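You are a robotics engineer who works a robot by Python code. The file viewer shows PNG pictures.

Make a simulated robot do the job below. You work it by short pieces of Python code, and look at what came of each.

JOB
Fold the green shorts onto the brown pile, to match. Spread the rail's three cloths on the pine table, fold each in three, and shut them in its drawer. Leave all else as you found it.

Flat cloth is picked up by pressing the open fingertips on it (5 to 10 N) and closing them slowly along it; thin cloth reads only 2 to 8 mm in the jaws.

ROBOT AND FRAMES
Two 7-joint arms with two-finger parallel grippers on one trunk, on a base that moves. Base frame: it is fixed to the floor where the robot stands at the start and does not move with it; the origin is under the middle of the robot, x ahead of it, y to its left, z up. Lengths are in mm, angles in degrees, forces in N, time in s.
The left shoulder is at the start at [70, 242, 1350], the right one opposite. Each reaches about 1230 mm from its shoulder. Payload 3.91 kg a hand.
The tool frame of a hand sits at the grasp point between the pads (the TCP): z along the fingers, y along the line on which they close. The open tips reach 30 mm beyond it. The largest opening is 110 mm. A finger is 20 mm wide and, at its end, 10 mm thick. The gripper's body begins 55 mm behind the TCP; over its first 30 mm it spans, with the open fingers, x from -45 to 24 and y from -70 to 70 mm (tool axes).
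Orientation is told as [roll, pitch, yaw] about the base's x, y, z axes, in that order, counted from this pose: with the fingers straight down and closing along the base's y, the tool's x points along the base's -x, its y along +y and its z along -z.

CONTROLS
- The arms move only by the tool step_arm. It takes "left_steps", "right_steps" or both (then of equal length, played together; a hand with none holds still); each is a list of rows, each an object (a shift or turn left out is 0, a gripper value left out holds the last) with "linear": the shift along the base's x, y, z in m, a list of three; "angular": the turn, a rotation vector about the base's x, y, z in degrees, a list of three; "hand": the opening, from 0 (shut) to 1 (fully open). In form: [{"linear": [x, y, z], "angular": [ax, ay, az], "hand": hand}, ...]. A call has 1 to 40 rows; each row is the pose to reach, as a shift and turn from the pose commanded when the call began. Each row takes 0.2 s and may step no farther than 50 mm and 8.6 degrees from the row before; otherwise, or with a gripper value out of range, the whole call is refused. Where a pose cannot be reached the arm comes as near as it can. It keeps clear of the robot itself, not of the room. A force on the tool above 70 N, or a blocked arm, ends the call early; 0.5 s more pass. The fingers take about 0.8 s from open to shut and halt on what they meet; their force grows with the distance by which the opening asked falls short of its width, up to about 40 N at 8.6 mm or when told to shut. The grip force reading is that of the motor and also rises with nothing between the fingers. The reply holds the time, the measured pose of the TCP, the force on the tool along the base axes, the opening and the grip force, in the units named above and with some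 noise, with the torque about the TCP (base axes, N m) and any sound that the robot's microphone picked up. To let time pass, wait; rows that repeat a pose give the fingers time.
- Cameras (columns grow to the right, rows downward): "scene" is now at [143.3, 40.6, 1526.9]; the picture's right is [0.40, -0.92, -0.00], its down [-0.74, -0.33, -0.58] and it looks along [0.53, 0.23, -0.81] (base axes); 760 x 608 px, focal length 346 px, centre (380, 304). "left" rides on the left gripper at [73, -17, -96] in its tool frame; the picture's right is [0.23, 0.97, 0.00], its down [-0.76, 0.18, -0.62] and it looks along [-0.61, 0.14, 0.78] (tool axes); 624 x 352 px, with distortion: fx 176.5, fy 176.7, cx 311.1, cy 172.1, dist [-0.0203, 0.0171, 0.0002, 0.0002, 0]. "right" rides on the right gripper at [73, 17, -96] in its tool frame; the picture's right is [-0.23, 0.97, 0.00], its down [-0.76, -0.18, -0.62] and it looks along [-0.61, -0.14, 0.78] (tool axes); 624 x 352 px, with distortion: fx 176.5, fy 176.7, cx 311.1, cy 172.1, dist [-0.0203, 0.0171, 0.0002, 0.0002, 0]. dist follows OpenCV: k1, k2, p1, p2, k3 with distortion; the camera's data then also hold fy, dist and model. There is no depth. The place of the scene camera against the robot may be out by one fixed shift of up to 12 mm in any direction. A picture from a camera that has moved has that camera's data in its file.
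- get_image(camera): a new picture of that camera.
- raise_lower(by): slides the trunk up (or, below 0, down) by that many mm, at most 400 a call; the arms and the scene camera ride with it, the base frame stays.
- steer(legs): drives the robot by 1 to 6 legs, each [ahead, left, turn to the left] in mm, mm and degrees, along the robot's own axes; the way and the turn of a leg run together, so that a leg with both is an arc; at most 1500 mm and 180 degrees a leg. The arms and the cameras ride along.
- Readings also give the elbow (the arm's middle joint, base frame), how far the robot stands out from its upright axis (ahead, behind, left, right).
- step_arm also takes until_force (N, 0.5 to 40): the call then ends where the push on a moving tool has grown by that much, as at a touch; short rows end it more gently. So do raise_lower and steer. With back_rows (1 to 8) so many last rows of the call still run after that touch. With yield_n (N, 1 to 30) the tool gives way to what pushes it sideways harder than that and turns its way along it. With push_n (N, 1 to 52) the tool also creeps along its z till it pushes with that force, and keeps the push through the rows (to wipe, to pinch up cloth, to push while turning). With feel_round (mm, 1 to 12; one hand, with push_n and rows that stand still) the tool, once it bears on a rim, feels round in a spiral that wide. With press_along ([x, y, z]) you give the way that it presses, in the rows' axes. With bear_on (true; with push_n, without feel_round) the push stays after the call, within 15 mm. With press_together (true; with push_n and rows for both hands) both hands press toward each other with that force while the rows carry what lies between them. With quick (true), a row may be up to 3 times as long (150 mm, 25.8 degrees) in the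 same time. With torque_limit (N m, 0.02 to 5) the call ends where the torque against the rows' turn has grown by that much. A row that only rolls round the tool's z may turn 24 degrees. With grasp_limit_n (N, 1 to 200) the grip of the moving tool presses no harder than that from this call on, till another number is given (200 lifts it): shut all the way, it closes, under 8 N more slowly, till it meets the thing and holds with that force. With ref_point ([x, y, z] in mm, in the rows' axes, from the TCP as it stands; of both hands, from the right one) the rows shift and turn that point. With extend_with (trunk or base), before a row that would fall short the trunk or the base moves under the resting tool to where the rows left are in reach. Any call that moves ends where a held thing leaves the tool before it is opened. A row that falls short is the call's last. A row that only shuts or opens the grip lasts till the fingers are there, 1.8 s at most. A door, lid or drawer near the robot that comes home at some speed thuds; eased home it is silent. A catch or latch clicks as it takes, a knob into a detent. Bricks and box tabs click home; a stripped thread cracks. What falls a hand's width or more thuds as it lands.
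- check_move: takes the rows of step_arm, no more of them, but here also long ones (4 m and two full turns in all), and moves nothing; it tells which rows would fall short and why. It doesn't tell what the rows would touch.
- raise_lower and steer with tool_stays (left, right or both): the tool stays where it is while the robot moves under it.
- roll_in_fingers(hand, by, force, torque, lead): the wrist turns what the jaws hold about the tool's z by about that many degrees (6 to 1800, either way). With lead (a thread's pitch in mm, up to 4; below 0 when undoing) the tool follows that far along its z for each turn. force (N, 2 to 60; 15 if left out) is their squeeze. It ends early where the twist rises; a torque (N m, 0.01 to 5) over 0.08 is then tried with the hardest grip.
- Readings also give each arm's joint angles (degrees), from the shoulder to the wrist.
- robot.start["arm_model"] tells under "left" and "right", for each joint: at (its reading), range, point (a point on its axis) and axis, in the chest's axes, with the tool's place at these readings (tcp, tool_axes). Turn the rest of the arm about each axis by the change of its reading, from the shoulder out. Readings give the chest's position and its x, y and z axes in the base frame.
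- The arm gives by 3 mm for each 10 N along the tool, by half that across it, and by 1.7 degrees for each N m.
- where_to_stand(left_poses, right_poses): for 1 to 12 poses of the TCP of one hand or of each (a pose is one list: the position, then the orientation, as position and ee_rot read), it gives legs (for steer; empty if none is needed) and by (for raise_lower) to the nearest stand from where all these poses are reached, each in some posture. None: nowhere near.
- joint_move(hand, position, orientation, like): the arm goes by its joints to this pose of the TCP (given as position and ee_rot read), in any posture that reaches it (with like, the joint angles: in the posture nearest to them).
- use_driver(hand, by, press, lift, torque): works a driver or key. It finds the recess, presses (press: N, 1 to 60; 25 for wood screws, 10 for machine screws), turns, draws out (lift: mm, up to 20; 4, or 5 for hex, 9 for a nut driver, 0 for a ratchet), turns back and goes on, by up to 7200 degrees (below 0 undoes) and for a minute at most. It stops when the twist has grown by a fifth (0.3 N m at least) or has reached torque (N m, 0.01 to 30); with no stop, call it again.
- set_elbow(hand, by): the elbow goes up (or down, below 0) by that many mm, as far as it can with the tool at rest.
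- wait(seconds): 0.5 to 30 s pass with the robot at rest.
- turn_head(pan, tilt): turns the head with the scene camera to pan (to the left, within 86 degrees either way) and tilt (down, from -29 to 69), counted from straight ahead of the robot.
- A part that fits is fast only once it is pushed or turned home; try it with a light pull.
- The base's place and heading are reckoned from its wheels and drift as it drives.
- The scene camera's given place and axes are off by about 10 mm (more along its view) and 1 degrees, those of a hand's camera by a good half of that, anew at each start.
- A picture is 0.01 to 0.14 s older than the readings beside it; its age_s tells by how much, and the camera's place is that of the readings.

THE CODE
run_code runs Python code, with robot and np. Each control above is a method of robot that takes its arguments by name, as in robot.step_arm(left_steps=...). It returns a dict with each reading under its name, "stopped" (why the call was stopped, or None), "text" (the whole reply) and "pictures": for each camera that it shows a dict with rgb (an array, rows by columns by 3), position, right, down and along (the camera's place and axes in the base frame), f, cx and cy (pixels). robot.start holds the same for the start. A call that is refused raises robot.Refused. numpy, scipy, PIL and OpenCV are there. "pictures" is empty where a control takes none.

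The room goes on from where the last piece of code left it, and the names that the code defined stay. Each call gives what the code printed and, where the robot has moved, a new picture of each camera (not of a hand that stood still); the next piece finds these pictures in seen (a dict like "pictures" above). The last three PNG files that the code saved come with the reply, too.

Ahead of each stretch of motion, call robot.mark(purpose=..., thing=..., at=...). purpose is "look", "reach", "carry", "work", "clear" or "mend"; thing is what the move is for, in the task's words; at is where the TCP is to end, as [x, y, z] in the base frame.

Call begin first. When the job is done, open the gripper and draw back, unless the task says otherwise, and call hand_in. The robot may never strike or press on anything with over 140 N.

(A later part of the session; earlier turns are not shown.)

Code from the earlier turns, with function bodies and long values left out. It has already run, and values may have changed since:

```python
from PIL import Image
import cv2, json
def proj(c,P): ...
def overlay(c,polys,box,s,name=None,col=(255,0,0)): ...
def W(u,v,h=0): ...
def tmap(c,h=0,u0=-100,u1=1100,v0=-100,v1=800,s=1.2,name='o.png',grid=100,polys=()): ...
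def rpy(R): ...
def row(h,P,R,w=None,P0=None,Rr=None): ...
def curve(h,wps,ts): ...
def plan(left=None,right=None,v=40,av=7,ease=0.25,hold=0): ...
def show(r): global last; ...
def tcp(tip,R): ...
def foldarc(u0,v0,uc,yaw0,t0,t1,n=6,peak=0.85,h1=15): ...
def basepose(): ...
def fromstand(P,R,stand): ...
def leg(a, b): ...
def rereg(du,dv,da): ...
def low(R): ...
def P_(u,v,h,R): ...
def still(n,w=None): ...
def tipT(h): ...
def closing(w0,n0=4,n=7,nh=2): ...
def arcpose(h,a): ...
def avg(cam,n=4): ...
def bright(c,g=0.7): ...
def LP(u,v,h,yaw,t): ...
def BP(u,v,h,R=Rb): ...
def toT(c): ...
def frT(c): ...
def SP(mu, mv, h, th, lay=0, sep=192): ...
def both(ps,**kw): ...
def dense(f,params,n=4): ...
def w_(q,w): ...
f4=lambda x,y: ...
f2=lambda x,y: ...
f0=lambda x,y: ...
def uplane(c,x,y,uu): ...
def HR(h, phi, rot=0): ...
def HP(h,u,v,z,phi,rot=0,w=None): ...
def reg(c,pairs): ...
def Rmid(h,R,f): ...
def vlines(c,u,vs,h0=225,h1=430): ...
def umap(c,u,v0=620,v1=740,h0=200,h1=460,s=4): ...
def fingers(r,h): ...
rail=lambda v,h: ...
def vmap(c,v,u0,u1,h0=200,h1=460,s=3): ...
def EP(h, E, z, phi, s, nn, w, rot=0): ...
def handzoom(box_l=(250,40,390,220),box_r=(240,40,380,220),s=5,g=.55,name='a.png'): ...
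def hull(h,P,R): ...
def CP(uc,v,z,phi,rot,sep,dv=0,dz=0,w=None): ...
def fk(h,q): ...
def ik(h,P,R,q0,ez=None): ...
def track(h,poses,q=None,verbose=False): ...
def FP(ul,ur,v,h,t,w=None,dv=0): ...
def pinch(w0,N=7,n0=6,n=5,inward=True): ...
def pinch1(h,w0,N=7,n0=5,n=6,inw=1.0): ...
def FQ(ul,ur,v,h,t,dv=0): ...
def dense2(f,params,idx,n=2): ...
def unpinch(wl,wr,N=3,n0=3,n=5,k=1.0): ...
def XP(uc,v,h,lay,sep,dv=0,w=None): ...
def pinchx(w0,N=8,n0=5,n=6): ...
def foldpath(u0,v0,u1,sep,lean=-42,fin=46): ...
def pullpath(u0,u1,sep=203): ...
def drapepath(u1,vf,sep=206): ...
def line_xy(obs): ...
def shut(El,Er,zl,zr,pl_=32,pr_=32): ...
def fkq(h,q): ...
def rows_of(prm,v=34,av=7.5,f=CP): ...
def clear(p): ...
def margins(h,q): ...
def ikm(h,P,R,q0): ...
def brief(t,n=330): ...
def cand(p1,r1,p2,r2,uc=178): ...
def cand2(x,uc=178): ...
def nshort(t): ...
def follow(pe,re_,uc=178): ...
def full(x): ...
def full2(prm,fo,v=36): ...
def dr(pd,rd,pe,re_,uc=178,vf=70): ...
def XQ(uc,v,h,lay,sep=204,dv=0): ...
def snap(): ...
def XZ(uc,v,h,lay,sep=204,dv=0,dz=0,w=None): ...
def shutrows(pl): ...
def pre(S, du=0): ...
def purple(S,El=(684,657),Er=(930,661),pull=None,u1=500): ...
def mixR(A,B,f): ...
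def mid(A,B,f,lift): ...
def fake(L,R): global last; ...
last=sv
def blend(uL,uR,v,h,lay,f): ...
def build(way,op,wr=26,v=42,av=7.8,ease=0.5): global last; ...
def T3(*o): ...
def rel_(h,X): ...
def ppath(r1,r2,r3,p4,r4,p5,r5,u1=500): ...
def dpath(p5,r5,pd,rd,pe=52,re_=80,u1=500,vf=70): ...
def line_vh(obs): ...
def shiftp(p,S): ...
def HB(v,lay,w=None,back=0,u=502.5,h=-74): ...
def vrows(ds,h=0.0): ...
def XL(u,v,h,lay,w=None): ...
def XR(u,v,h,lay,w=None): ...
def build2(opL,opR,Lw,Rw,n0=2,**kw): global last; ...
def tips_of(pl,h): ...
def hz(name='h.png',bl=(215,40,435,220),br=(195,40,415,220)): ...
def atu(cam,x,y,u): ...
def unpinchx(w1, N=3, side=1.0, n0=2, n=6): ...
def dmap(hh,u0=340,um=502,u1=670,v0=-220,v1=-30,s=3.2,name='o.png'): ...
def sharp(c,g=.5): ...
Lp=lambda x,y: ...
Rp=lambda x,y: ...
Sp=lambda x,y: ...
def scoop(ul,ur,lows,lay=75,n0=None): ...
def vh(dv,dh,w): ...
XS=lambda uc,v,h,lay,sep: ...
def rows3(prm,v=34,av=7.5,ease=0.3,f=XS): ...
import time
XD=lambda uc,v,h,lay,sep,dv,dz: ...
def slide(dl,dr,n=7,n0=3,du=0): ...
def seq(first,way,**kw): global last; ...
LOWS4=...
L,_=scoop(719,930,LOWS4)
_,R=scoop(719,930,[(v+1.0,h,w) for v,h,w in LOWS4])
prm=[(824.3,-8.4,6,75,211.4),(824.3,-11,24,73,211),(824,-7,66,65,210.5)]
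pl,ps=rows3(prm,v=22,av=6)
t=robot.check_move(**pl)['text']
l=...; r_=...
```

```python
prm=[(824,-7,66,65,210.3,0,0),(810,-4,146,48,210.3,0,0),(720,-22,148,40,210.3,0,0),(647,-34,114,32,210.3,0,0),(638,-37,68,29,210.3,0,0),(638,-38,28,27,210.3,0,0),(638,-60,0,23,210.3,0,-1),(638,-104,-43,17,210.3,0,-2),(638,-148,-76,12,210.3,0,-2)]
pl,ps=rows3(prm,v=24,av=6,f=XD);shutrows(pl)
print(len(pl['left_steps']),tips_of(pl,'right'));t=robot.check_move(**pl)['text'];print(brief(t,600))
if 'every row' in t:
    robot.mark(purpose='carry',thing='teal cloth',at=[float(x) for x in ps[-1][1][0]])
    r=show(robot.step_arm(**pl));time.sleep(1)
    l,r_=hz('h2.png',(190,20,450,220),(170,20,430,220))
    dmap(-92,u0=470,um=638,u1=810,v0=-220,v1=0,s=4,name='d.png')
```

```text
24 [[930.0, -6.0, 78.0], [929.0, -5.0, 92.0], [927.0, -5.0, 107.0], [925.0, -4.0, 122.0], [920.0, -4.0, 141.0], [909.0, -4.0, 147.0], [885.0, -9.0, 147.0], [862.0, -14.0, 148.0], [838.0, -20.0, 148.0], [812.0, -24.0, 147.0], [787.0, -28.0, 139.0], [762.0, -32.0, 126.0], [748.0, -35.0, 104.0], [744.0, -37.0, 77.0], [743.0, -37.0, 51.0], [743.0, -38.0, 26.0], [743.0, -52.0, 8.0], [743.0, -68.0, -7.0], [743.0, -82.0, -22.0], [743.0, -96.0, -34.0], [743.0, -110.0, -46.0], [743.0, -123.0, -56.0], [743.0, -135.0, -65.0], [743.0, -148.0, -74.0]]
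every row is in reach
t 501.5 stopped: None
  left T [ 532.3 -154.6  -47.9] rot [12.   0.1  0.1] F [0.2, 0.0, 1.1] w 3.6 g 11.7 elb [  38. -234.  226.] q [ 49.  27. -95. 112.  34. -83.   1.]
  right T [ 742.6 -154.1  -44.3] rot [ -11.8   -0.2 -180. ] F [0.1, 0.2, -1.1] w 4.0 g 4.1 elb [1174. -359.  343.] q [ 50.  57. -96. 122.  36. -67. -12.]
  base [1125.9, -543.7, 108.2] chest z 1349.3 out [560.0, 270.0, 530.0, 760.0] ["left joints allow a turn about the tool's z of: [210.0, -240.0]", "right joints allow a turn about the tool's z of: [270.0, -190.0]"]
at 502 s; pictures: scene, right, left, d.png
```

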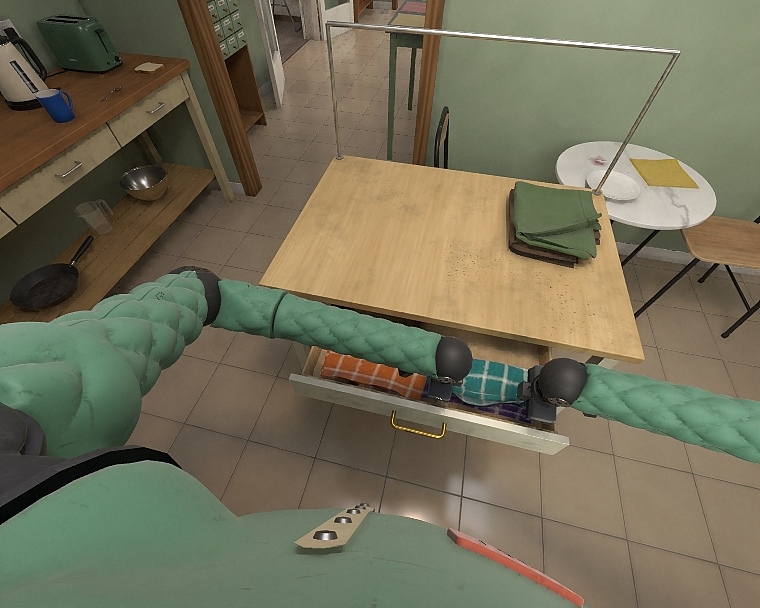

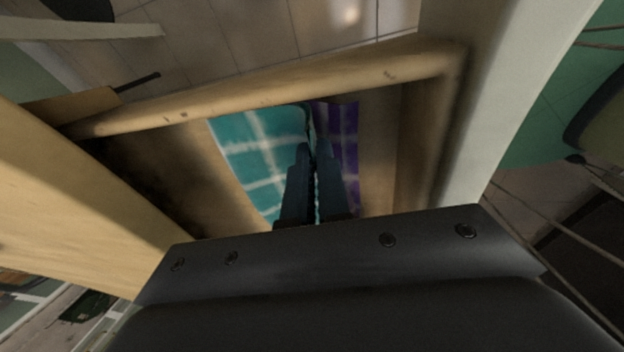

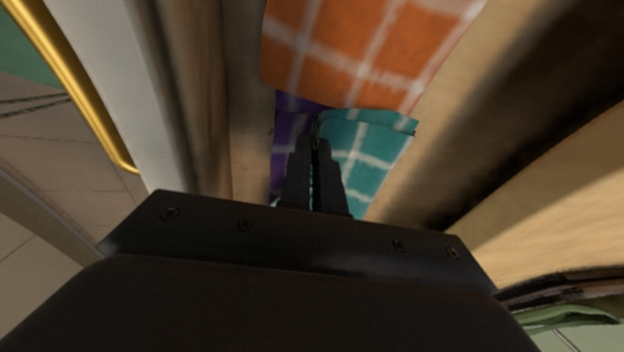

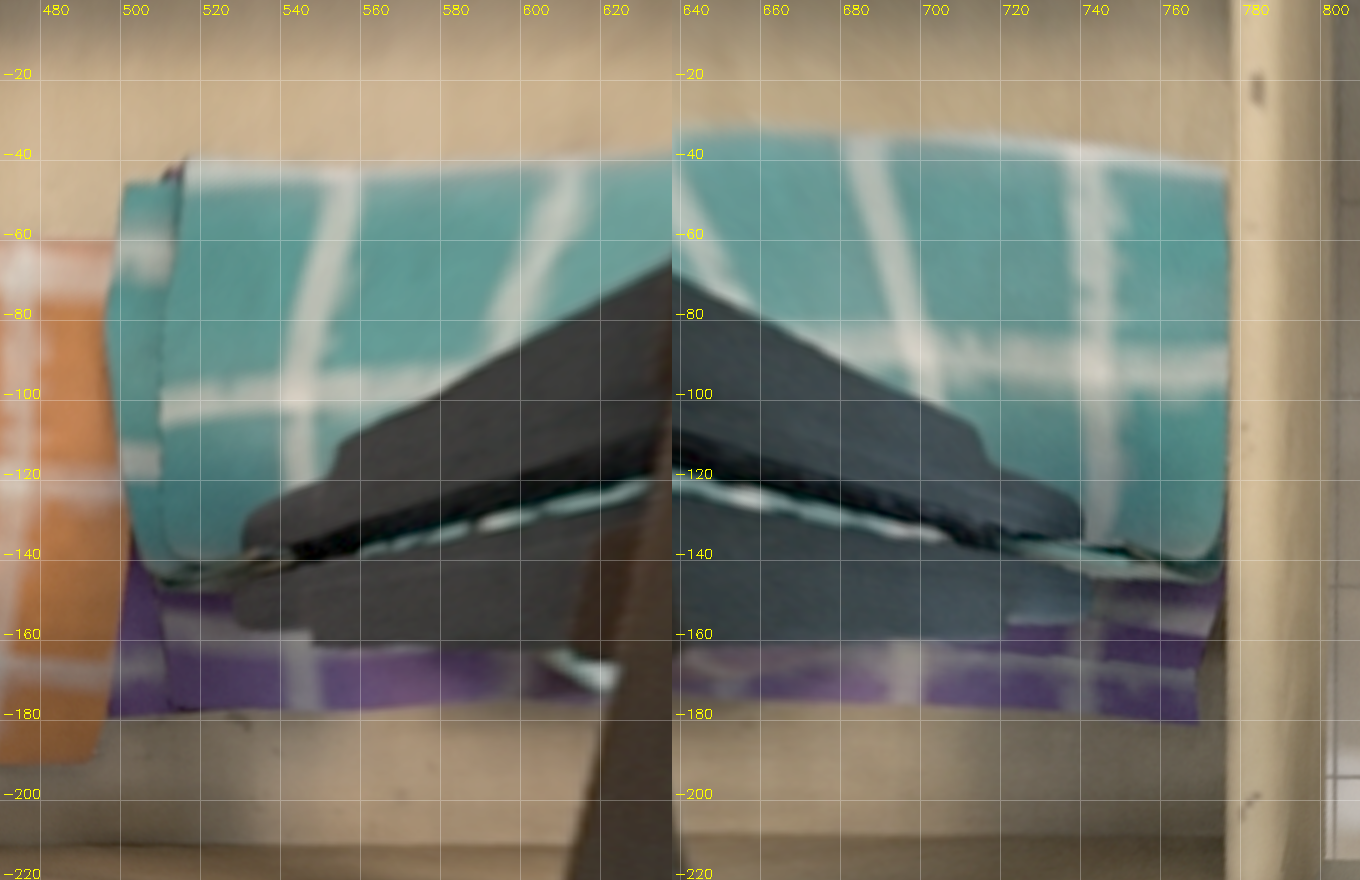

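```python
ps=[XZ(638,-158,-75,10,210.3,0,-2,22),XZ(638,-170,-75,3,210.3,0,-2,25),XZ(638,-171,-42,2,210.3,0,-1,25),XZ(610,-150,25,6,210,0,0,25)]
pl=seq([ps[0],ps[0],ps[1]],ps[2:],v=28,av=7,ease=0.25)
print(len(pl['left_steps']),tips_of(pl,'left'));t=robot.check_move(**pl)['text'];print(brief(t,600))
if 'every row' in t:
    robot.mark(purpose='clear',thing='teal cloth',at=[float(x) for x in ps[-1][1][0]])
    r=show(robot.step_arm(**pl));time.sleep(.5)
    l,r_=hz('h2.png',(190,20,450,220),(170,20,430,220))
    dmap(-90,u0=470,um=610,u1=810,v0=-220,v1=0,s=4,name='d.png')
    c=avg('scene',3);Image.fromarray(bright(c,.7)['rgb'][300:460,290:590]).resize((1800,960),Image.BICUBIC).save('s.png')
```

```text
8 [[533.0, -158.0, -77.0], [533.0, -158.0, -77.0], [533.0, -170.0, -77.0], [533.0, -171.0, -59.0], [533.0, -171.0, -36.0], [526.0, -166.0, -11.0], [515.0, -158.0, 10.0], [505.0, -150.0, 25.0]]
every row is in reach
t 504.1 stopped: None
  left T [ 504.8 -153.2   53.7] rot [ 5.7 -0.1 -0. ] F [0.5, -0.2, 0.4] w 24.8 g 0.1 elb [   5. -217.  272.] q [ 54.  31. -90. 121.  48. -89.  -1.]
  right T [ 714.9 -152.6   55.3] rot [  -5.8    0.2 -180. ] F [0.2, -0.2, -0.5] w 24.8 g 0.1 elb [1173. -332.  375.] q [ 57.  57. -93. 128.  50. -76. -13.]
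  base [1125.9, -543.7, 108.2] chest z 1349.1 out [580.0, 270.0, 560.0, 760.0] ["left joints allow a turn about the tool's z of: [200.0, -220.0]", "right joints allow a turn about the tool's z of: [250.0, -180.0]"]
at 504 s; pictures: scene, right, left, d.png, s.png
```

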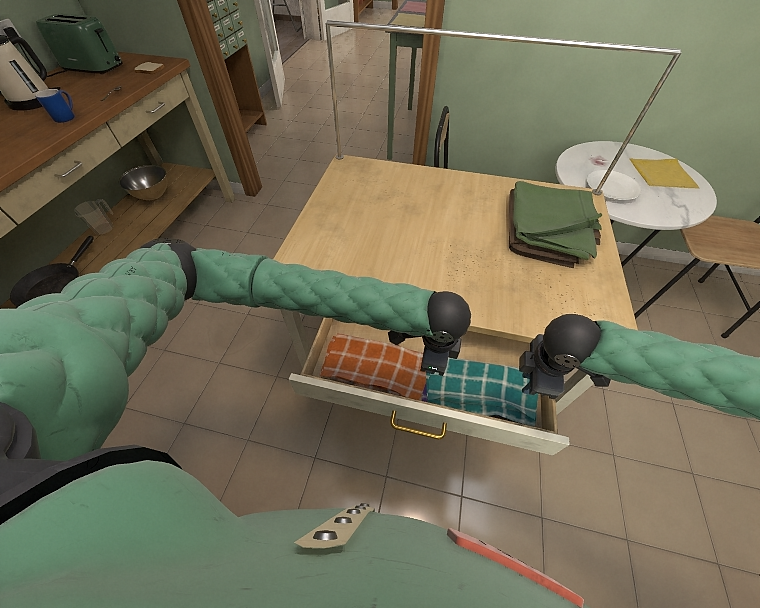

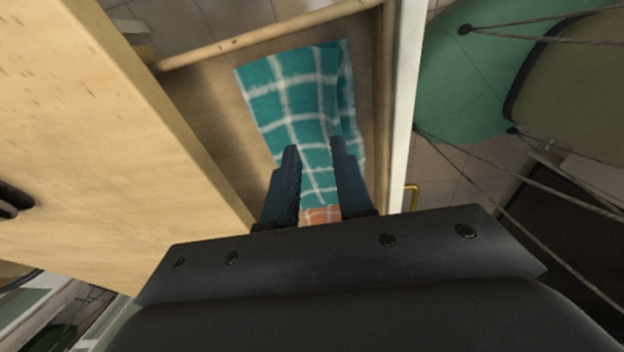

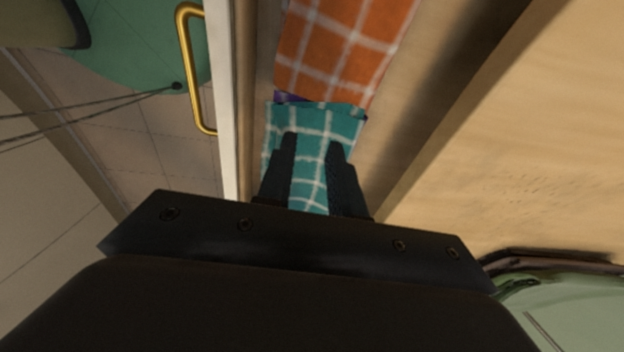

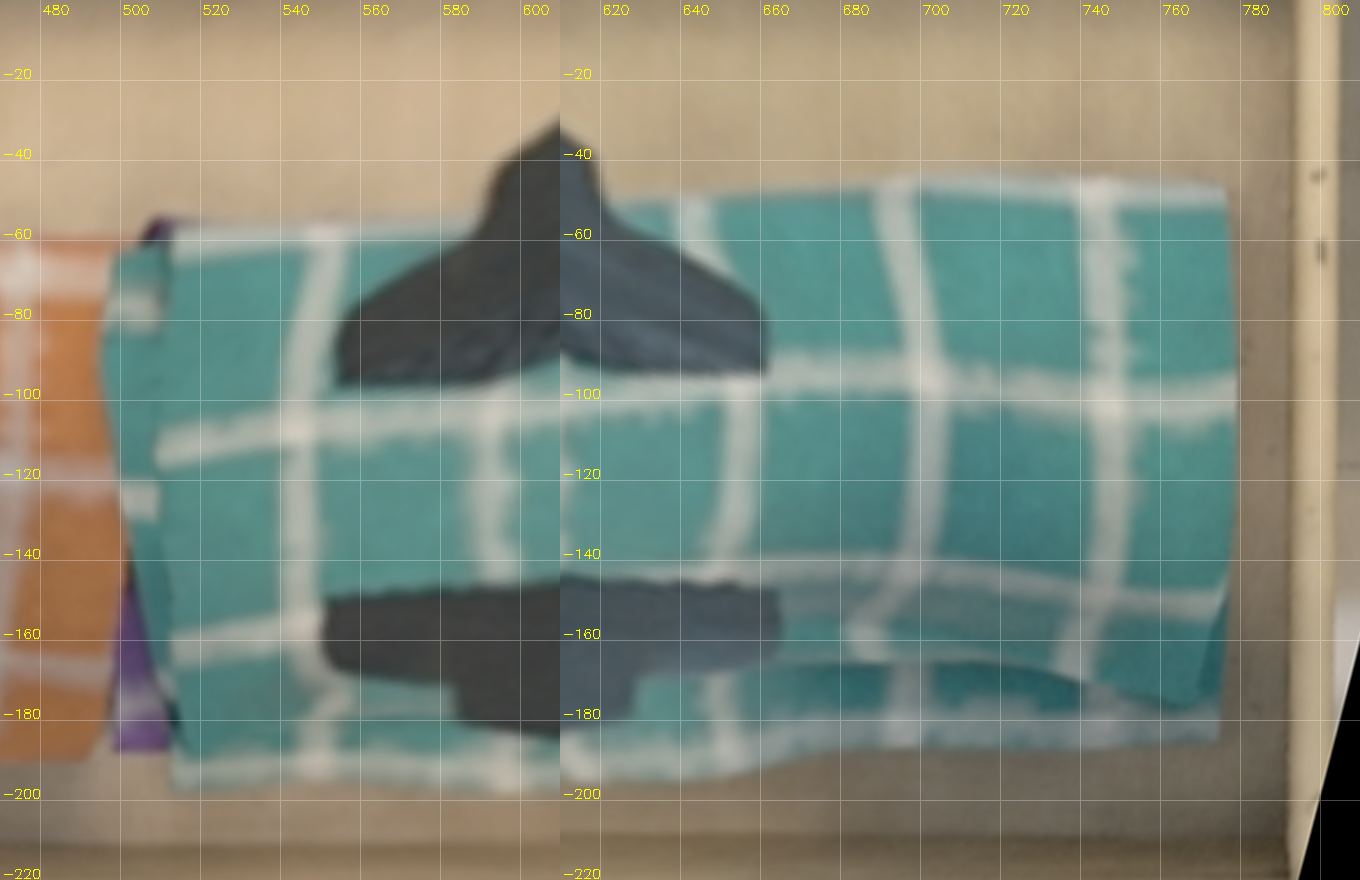

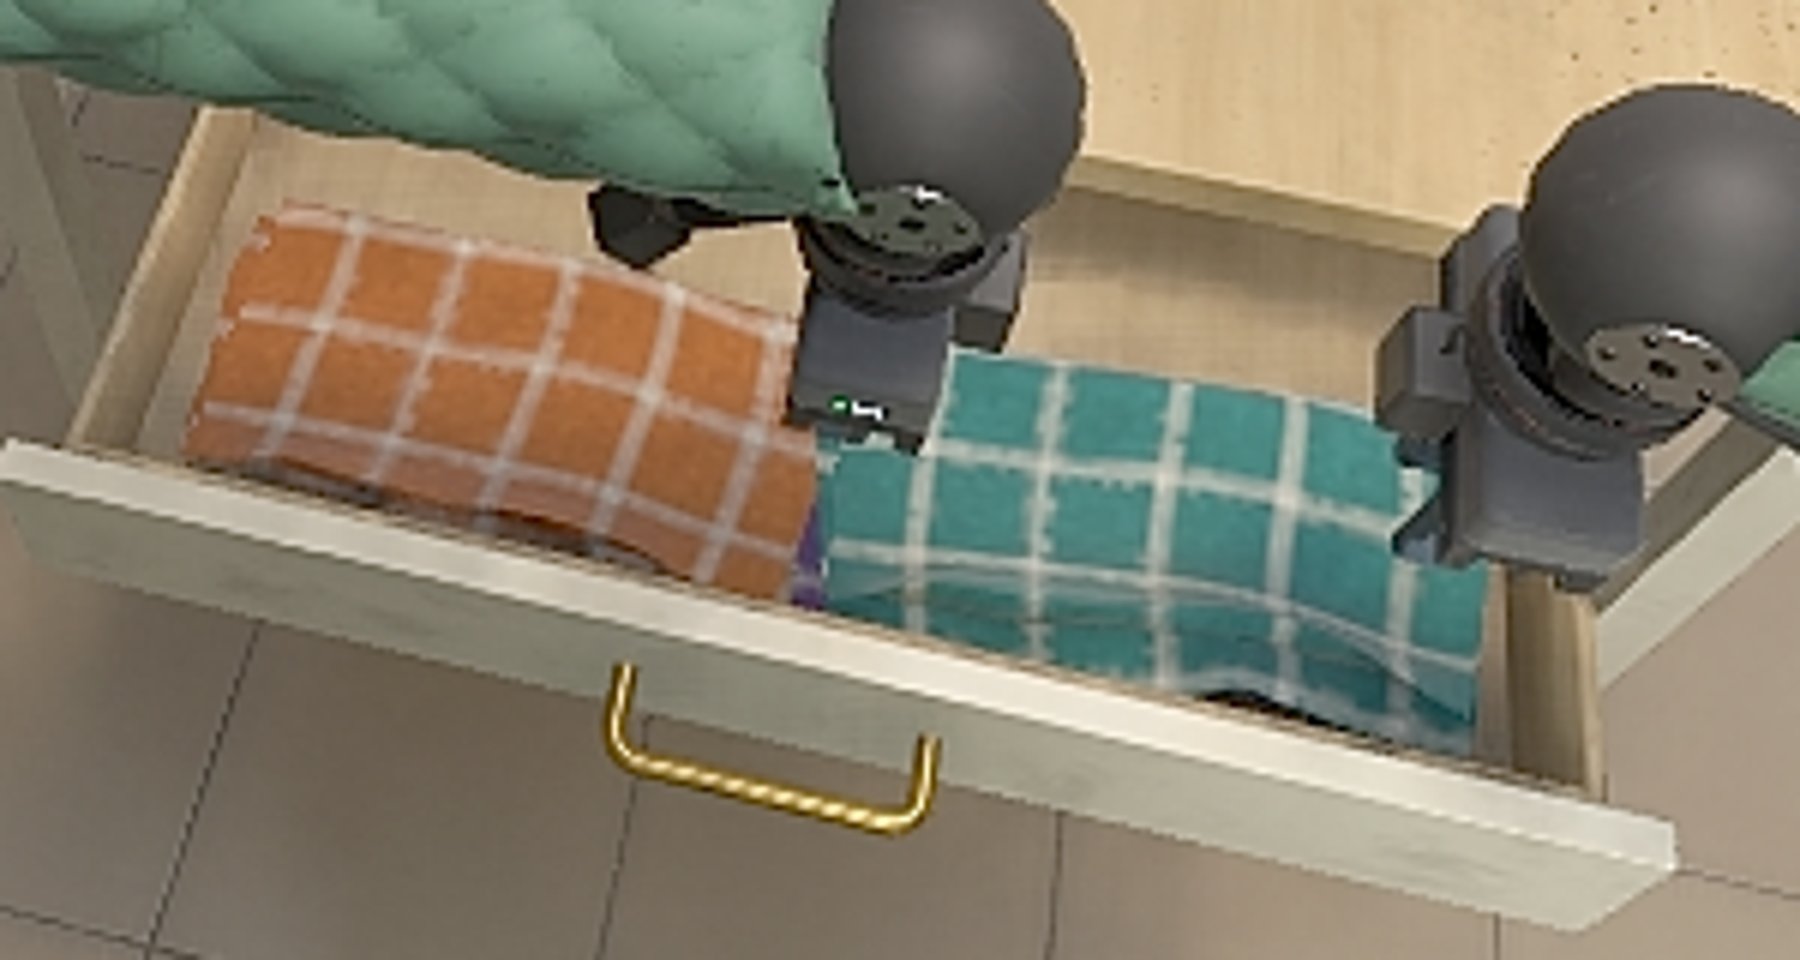

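```python
r_=avg('right',3);l=avg('left',3)
def pr(cc,u,v,h): return proj(cc,W(u,v,h)[None])[0]
for (u,v),(x,y) in (((697,-142),(1285,603)),((652,-144),(1158,578)),((744,-150),(1403,645)),((702,-94),(1292,500)),((697,-183),(1283,688))):
    p=pr(r_,u,v,-90)
    try: print((u,v),T3((r_,p[0],p[1]),(c,290+x/6,300+y/6)))
    except Exception as e: print(e)
Image.fromarray(np.hstack([overlay(bright(l,.55),[],(240,70,400,230),6),overlay(bright(r_,.55),[],(220,25,390,185),6)])).save('h2.png')
```

```text
(697, -142) (array([ 698.8, -143.1,  -86. ]), [0.5, 0.5])
(652, -144) (array([ 649.6, -142.6,  -93.3]), [1.0, 1.0])
(744, -150) (array([ 745.3, -150.9,  -84.2]), [0.3, 0.3])
(702, -94) (array([702.1, -94.2, -90.1]), [0.2, 0.2])
(697, -183) (array([ 698.9, -181.9,  -83.4]), [1.1, 1.1])
at 504 s; pictures: h2.png
```

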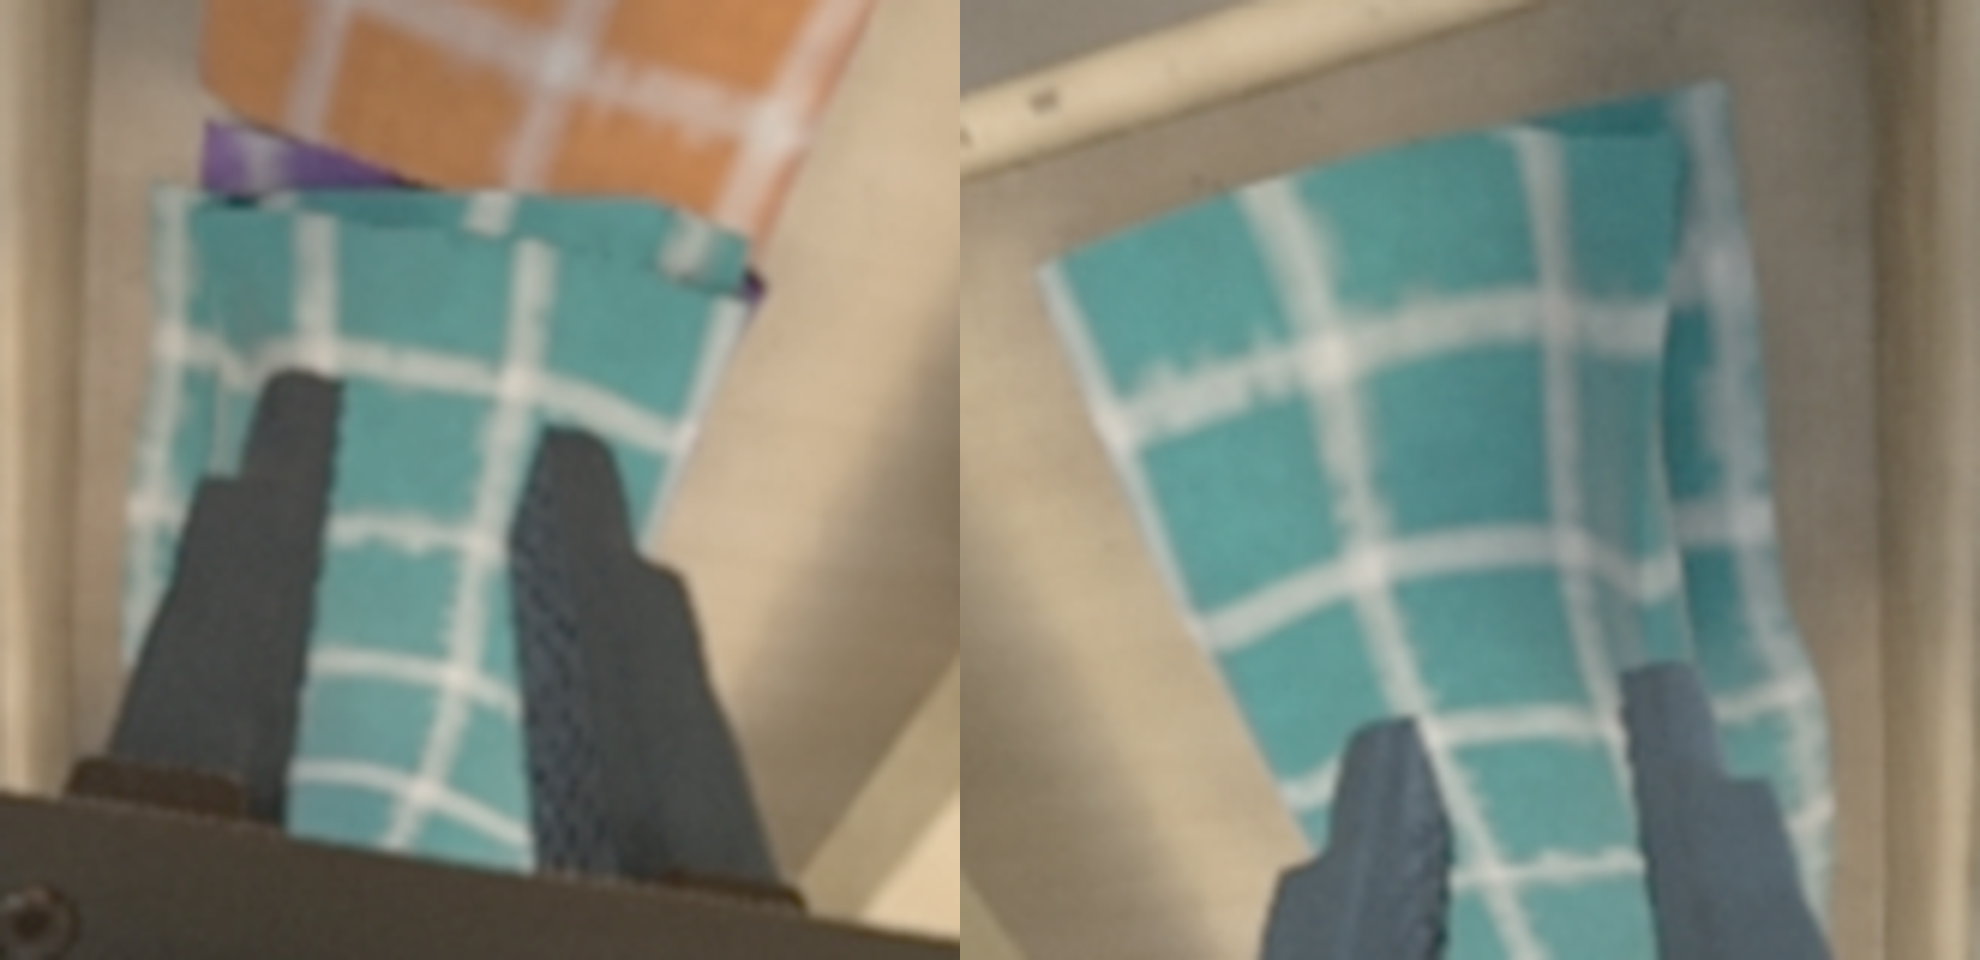

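```python
Rw=[XR(645,-212,48,20,28),XR(545,-280,15,42,32),HB(-273,54,32,36)]
Lw=[XL(430,-170,85,12,40),XL(320,-200,140,20,70),XL(270,-220,165,25,90)]
pl=plan(Lw,Rw,v=34,av=7,ease=0.3)
print(len(pl['left_steps']),tips_of(pl,'left'),tips_of(pl,'right'));t=robot.check_move(**pl)['text'];print(brief(t,600))
if 'every row' in t:
    robot.mark(purpose='reach',thing="the pine table's drawer",at=[float(x) for x in HB(-273,54)[0]])
    r=show(robot.step_arm(**pl));time.sleep(.3)
    r_=avg('right',3);c=avg('scene',3)
    im=bright(r_,.6)['rgb'].copy()
    for u in (460,480,502.5,525,545):
        p=pr(r_,u,-273,-74);cv2.circle(im,(int(round(p[0])),int(round(p[1]))),1,(255,0,0),-1)
    Image.fromarray(im[20:240,170:450]).resize((1120,880),Image.BICUBIC).save('h2.png')
```

```text
12 [[491.0, -154.0, 37.0], [475.0, -158.0, 51.0], [457.0, -163.0, 66.0], [434.0, -169.0, 82.0], [407.0, -176.0, 98.0], [376.0, -184.0, 114.0], [346.0, -192.0, 128.0], [321.0, -200.0, 139.0], [303.0, -206.0, 148.0], [289.0, -211.0, 155.0], [279.0, -216.0, 161.0], [270.0, -220.0, 165.0]] [[702.0, -162.0, 33.0], [687.0, -176.0, 40.0], [670.0, -192.0, 45.0], [649.0, -209.0, 48.0], [624.0, -228.0, 47.0], [595.0, -250.0, 40.0], [568.0, -269.0, 28.0], [546.0, -280.0, 16.0], [531.0, -285.0, -0.0], [519.0, -288.0, -21.0], [510.0, -290.0, -42.0], [503.0, -289.0, -62.0]]
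left hand would fall short: row 9, 10, 11, 12 (row 9: joint 4 at its end (1 is at the shoulder); short by 21.0 mm and 2.0 degrees; the last pose is in reach with the trunk moved by 100.0 mm; with extend_with the robot looks for a place from which the rows are in reach)
at 504 s; pictures: scene
```

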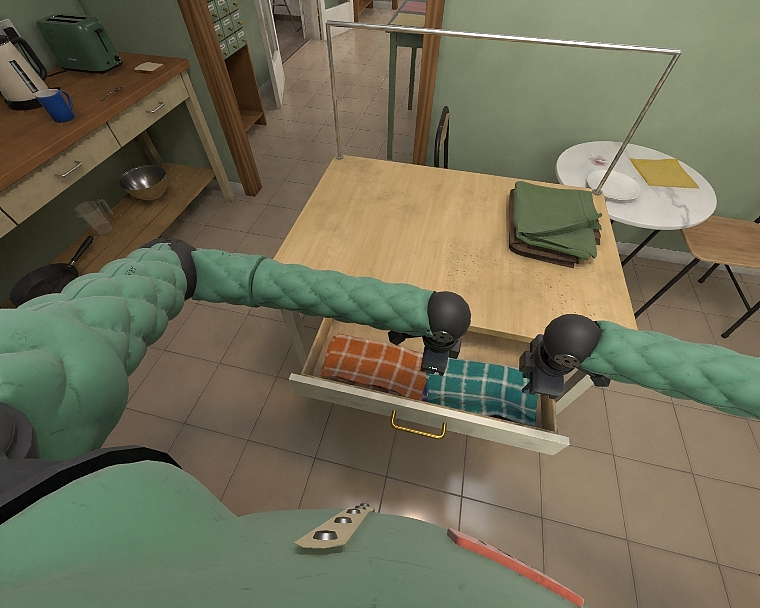

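```python
Rw=[XR(645,-212,48,20,28),XR(545,-280,15,42,32),HB(-273,54,32,36)]
Lw=[XL(420,-148,65,7,40),XL(300,-142,100,8,70),XL(240,-138,110,8,90)]
pl=plan(Lw,Rw,v=34,av=7,ease=0.3)
t=robot.check_move(**pl)['text'];print(brief(t,600))
if 'every row' in t:
    robot.mark(purpose='reach',thing="the pine table's drawer",at=[float(x) for x in HB(-273,54)[0]])
    r=show(robot.step_arm(**pl));time.sleep(.3)
    r_=avg('right',3);c=avg('scene',3)
    im=bright(r_,.6)['rgb'].copy()
    for u in (460,480,502.5,525,545):
        p=pr(r_,u,-273,-74);cv2.circle(im,(int(round(p[0])),int(round(p[1]))),1,(255,0,0),-1)
    Image.fromarray(im[20:240,170:450]).resize((1120,880),Image.BICUBIC).save('h2.png')
```

```text
every row is in reach
t 507.7 stopped: None
  left T [ 239.8 -141.6  140.1] rot [ 8.2 -0.1 -0.1] F [0.2, -0.3, 0.5] w 89.6 g 0.0 elb [-212. -371.  413.] q [ 59.  63. -86. 133.  56. -80. -18.]
  right T [ 502.7 -313.5  -44.4] rot [ -53.9    0.2 -179.6] F [0.0, 0.2, -1.1] w 31.0 g 0.1 elb [ 970. -312.  161.] q [  38.   29. -115.  124.  -27. -102.   18.]
  base [1125.9, -543.7, 108.2] chest z 1350.0 out [600.0, 270.0, 790.0, 560.0] ["left joints allow a turn about the tool's z of: [160.0, -200.0]", "right joints allow a turn about the tool's z of: [210.0, -230.0]"]
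at 508 s; pictures: scene, right, left, h2.png
```

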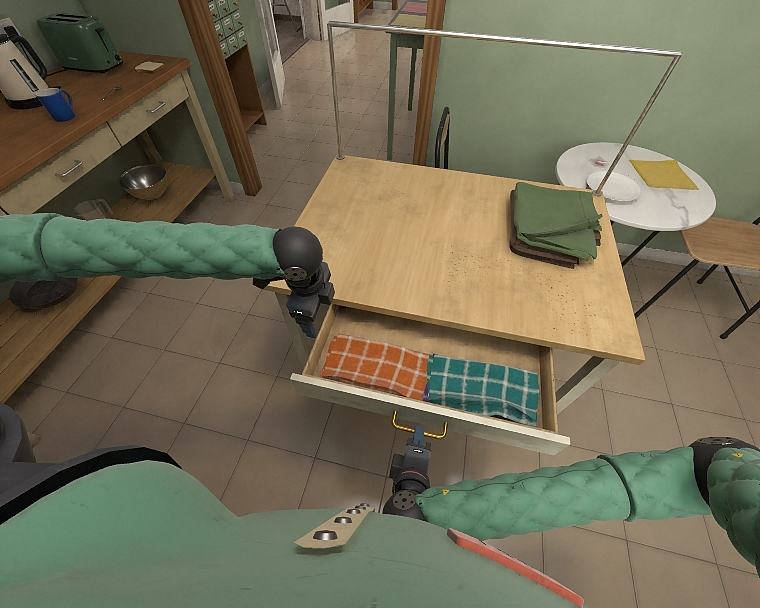

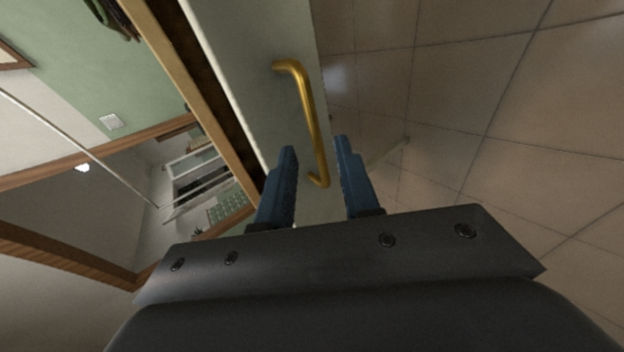

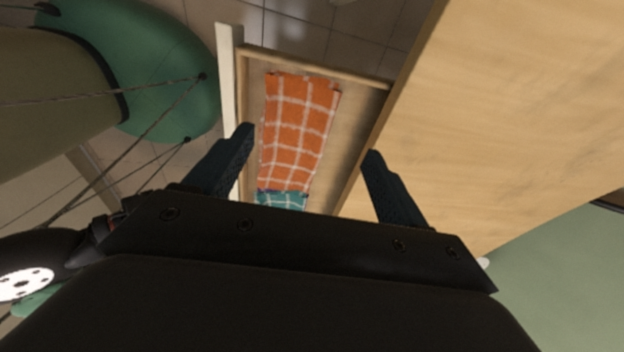

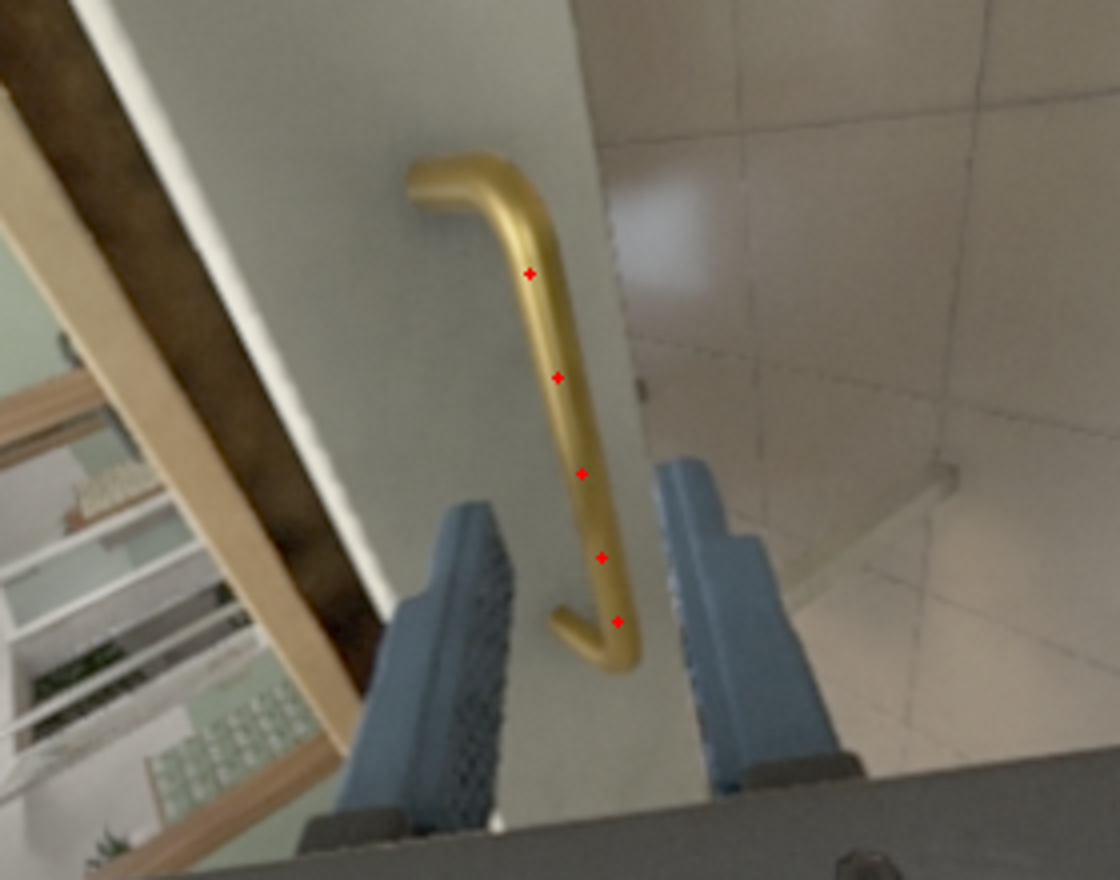

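```python
rows=[row('right',*HB(-273,54,32,b)) for b in (24,10,0)]+[row('right',*HB(-273,54,0,0))]*2
r=show(robot.step_arm(right_steps=rows))
if r['stopped'] is None and 6<last['right_grip_width']<13:
    n=14;x=np.arange(1,n+1)/n;ds=247*(x-0.8*np.sin(2*np.pi*x)/(2*np.pi))
    t=robot.check_move(right_steps=vrows(list(ds)+[262]))['text'];print(brief(t),ds.round())
    if 'every row' in t:
        robot.mark(purpose='work',thing="the pine table's drawer",at=[float(q) for q in HB(-16,54)[0]])
        r=show(robot.step_arm(right_steps=vrows(ds),yield_n=8))
```

```text
t 509.6 stopped: None
  left T [ 240.2 -142.2  140.4] rot [ 8.2 -0.1 -0.1] F [0.2, -0.2, 0.6] w 89.6 g 0.0 elb [-212. -371.  412.] q [ 59.  63. -85. 133.  56. -80. -18.]
  right T [ 502.2 -285.4  -66.2] rot [ -54.2    0.  -180. ] F [0.6, -0.7, -0.9] w 9.7 g 40.1 elb [ 970. -305.  165.] q [  39.   29. -114.  121.  -26.  -99.   19.]
  base [1125.9, -543.7, 108.2] chest z 1348.9 out [600.0, 270.0, 790.0, 560.0] ["right joints allow a turn about the tool's z of: [210.0, -230.0]"]
every row is in reach [  4.  11.  22.  40.  64.  92. 124. 155. 183. 207. 225. 236. 243. 247.]
t 512.9 stopped: None
  left T [ 240.1 -141.3  140. ] rot [ 8.2 -0.1 -0.1] F [0.3, -0.2, 0.5] w 89.6 g 0.0 elb [-213. -372.  413.] q [ 59.  63. -85. 133.  56. -80. -18.]
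  right T [502.  -32.6 -66.3] rot [ -54.    -0.2 -179.5] F [-4.0, 11.7, -1.0] w 9.7 g 40.1 elb [ 973. -245.  221.] q [  48.   30. -101.  105.  -12.  -77.   12.]
  base [1125.8, -543.5, 108.2] chest z 1348.9 out [680.0, 270.0, 790.0, 560.0] ["right joints allow a turn about the tool's z of: [230.0, -220.0]"]
at 513 s; pictures: scene, right
```

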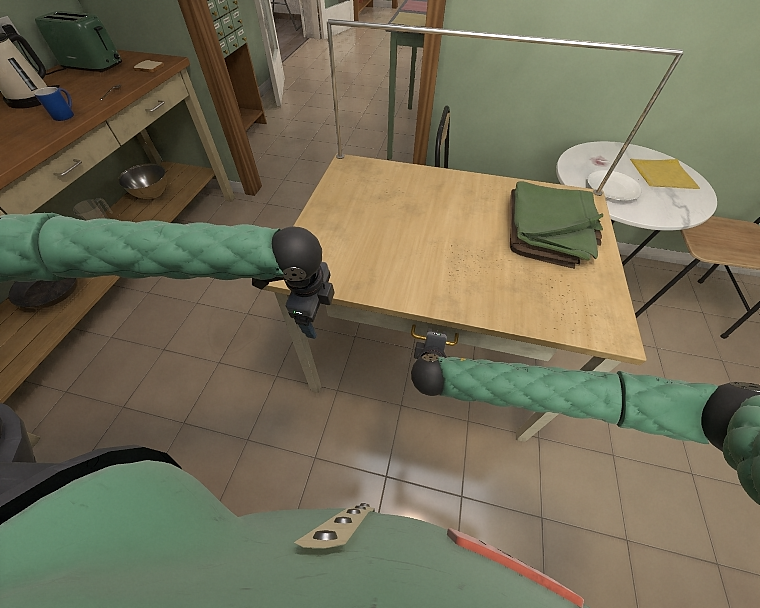

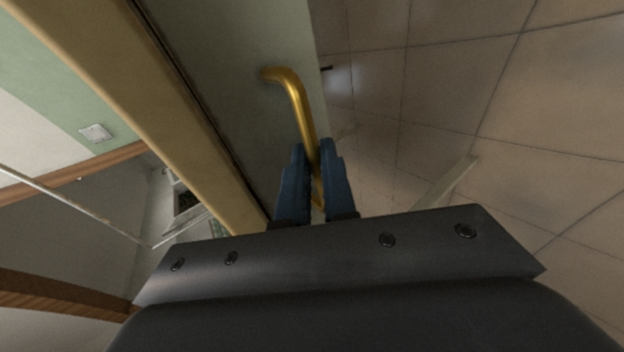

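```python
r=show(robot.step_arm(right_steps=vrows([2,4,6,8,10,12]),until_force=19))
print(r['text'][-400:])
r_=avg('right',3);Image.fromarray(bright(r_,.6)['rgb'][0:240,100:420]).resize((1280,960),Image.BICUBIC).save('h2.png')
```

```text
t 514.6 stopped: None
  left T [ 240.5 -142.5  140.6] rot [ 8.2 -0.1 -0.2] F [0.3, -0.2, 0.5] w 89.6 g 0.1 elb [-212. -372.  413.] q [ 59.  63. -85. 133.  56. -80. -18.]
  right T [502.  -29.  -66.2] rot [ -54.    -0.1 -179.5] F [4.4, -6.4, -1.1] w 9.7 g 39.4 elb [ 972. -245.  221.] q [  48.   29. -100.  105.  -12.  -77.   12.]
  base [1126.0, -543.8, 108.2] chest z 1348.9 out [680.0, 270.0, 790.0, 560.0] ["right joints allow a turn about the tool's z of: [230.0, -220.0]"]
2.0]
right_elbow: [1441.0, 14.0, 1018.0]
right joints allow a turn about the tool's z of: [230.0, -220.0]
trunk travel left (down, up): [-795.0, 145.0]
robot x, y, heading: [1126.0, -543.8, 108.2]
stands out: [680.0, 270.0, 790.0, 560.0]
chest position: [1116.8, -534.4, 1348.9]
chest axes: [[-0.3118, 0.9501, -0.0071], [-0.9501, -0.3118, -0.0019], [-0.004, 0.0062, 1.0]]
head pan, tilt: [12.1, 52.0]
at 515 s; pictures: scene, right, h2.png
```

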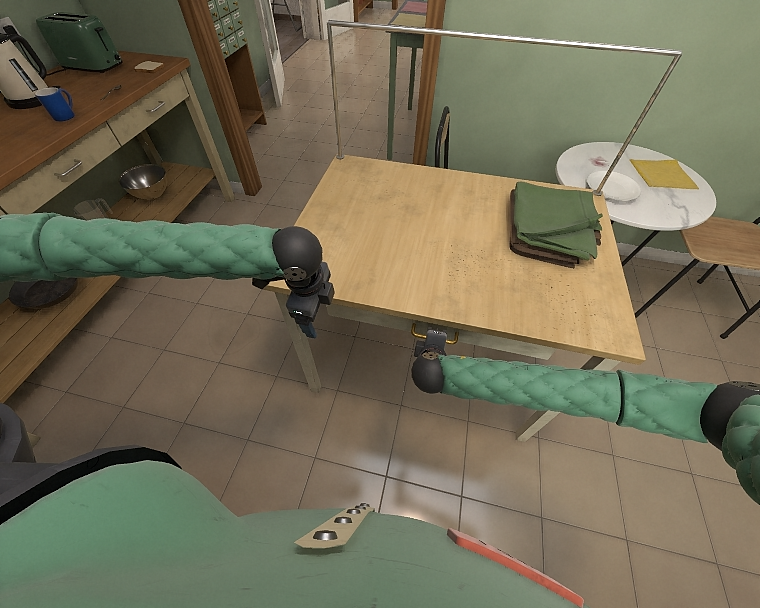

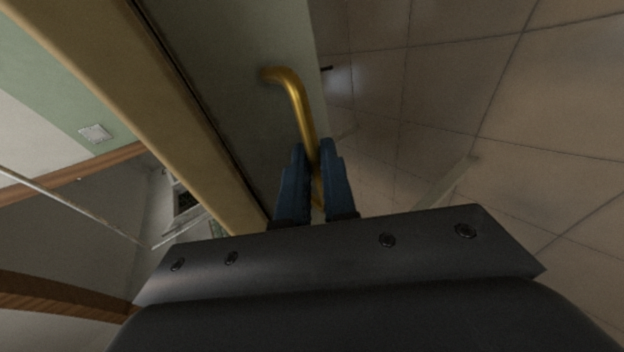

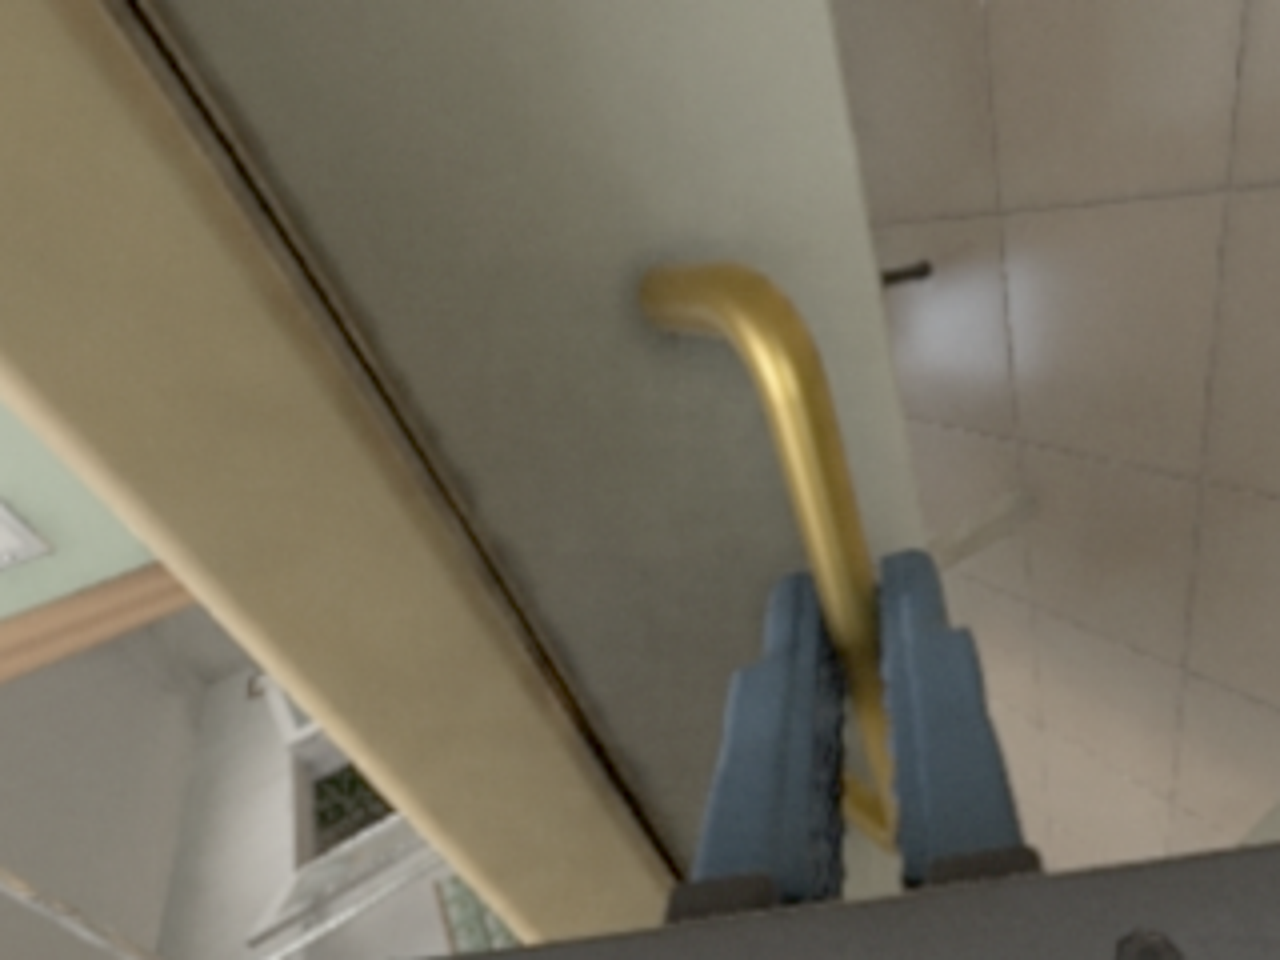

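```python
c=avg('scene',6)
Image.fromarray(bright(c,.75)['rgb'][170:280,495:620]).resize((1250,1100),Image.LANCZOS).save('s.png')
tmap(bright(c,.75),45,630,1010,230,640,2.8,'o.png',50)
import glob,os
print(sorted(glob.glob('*.png'),key=os.path.getmtime)[:60])
```

```text
['c.png', 'a.png', 'b.png', 'h.png', 'h3.png', 'u.png', 'v.png', 'd.png', 'h2.png', 's.png', 'o.png']
at 515 s; pictures: s.png, o.png
```

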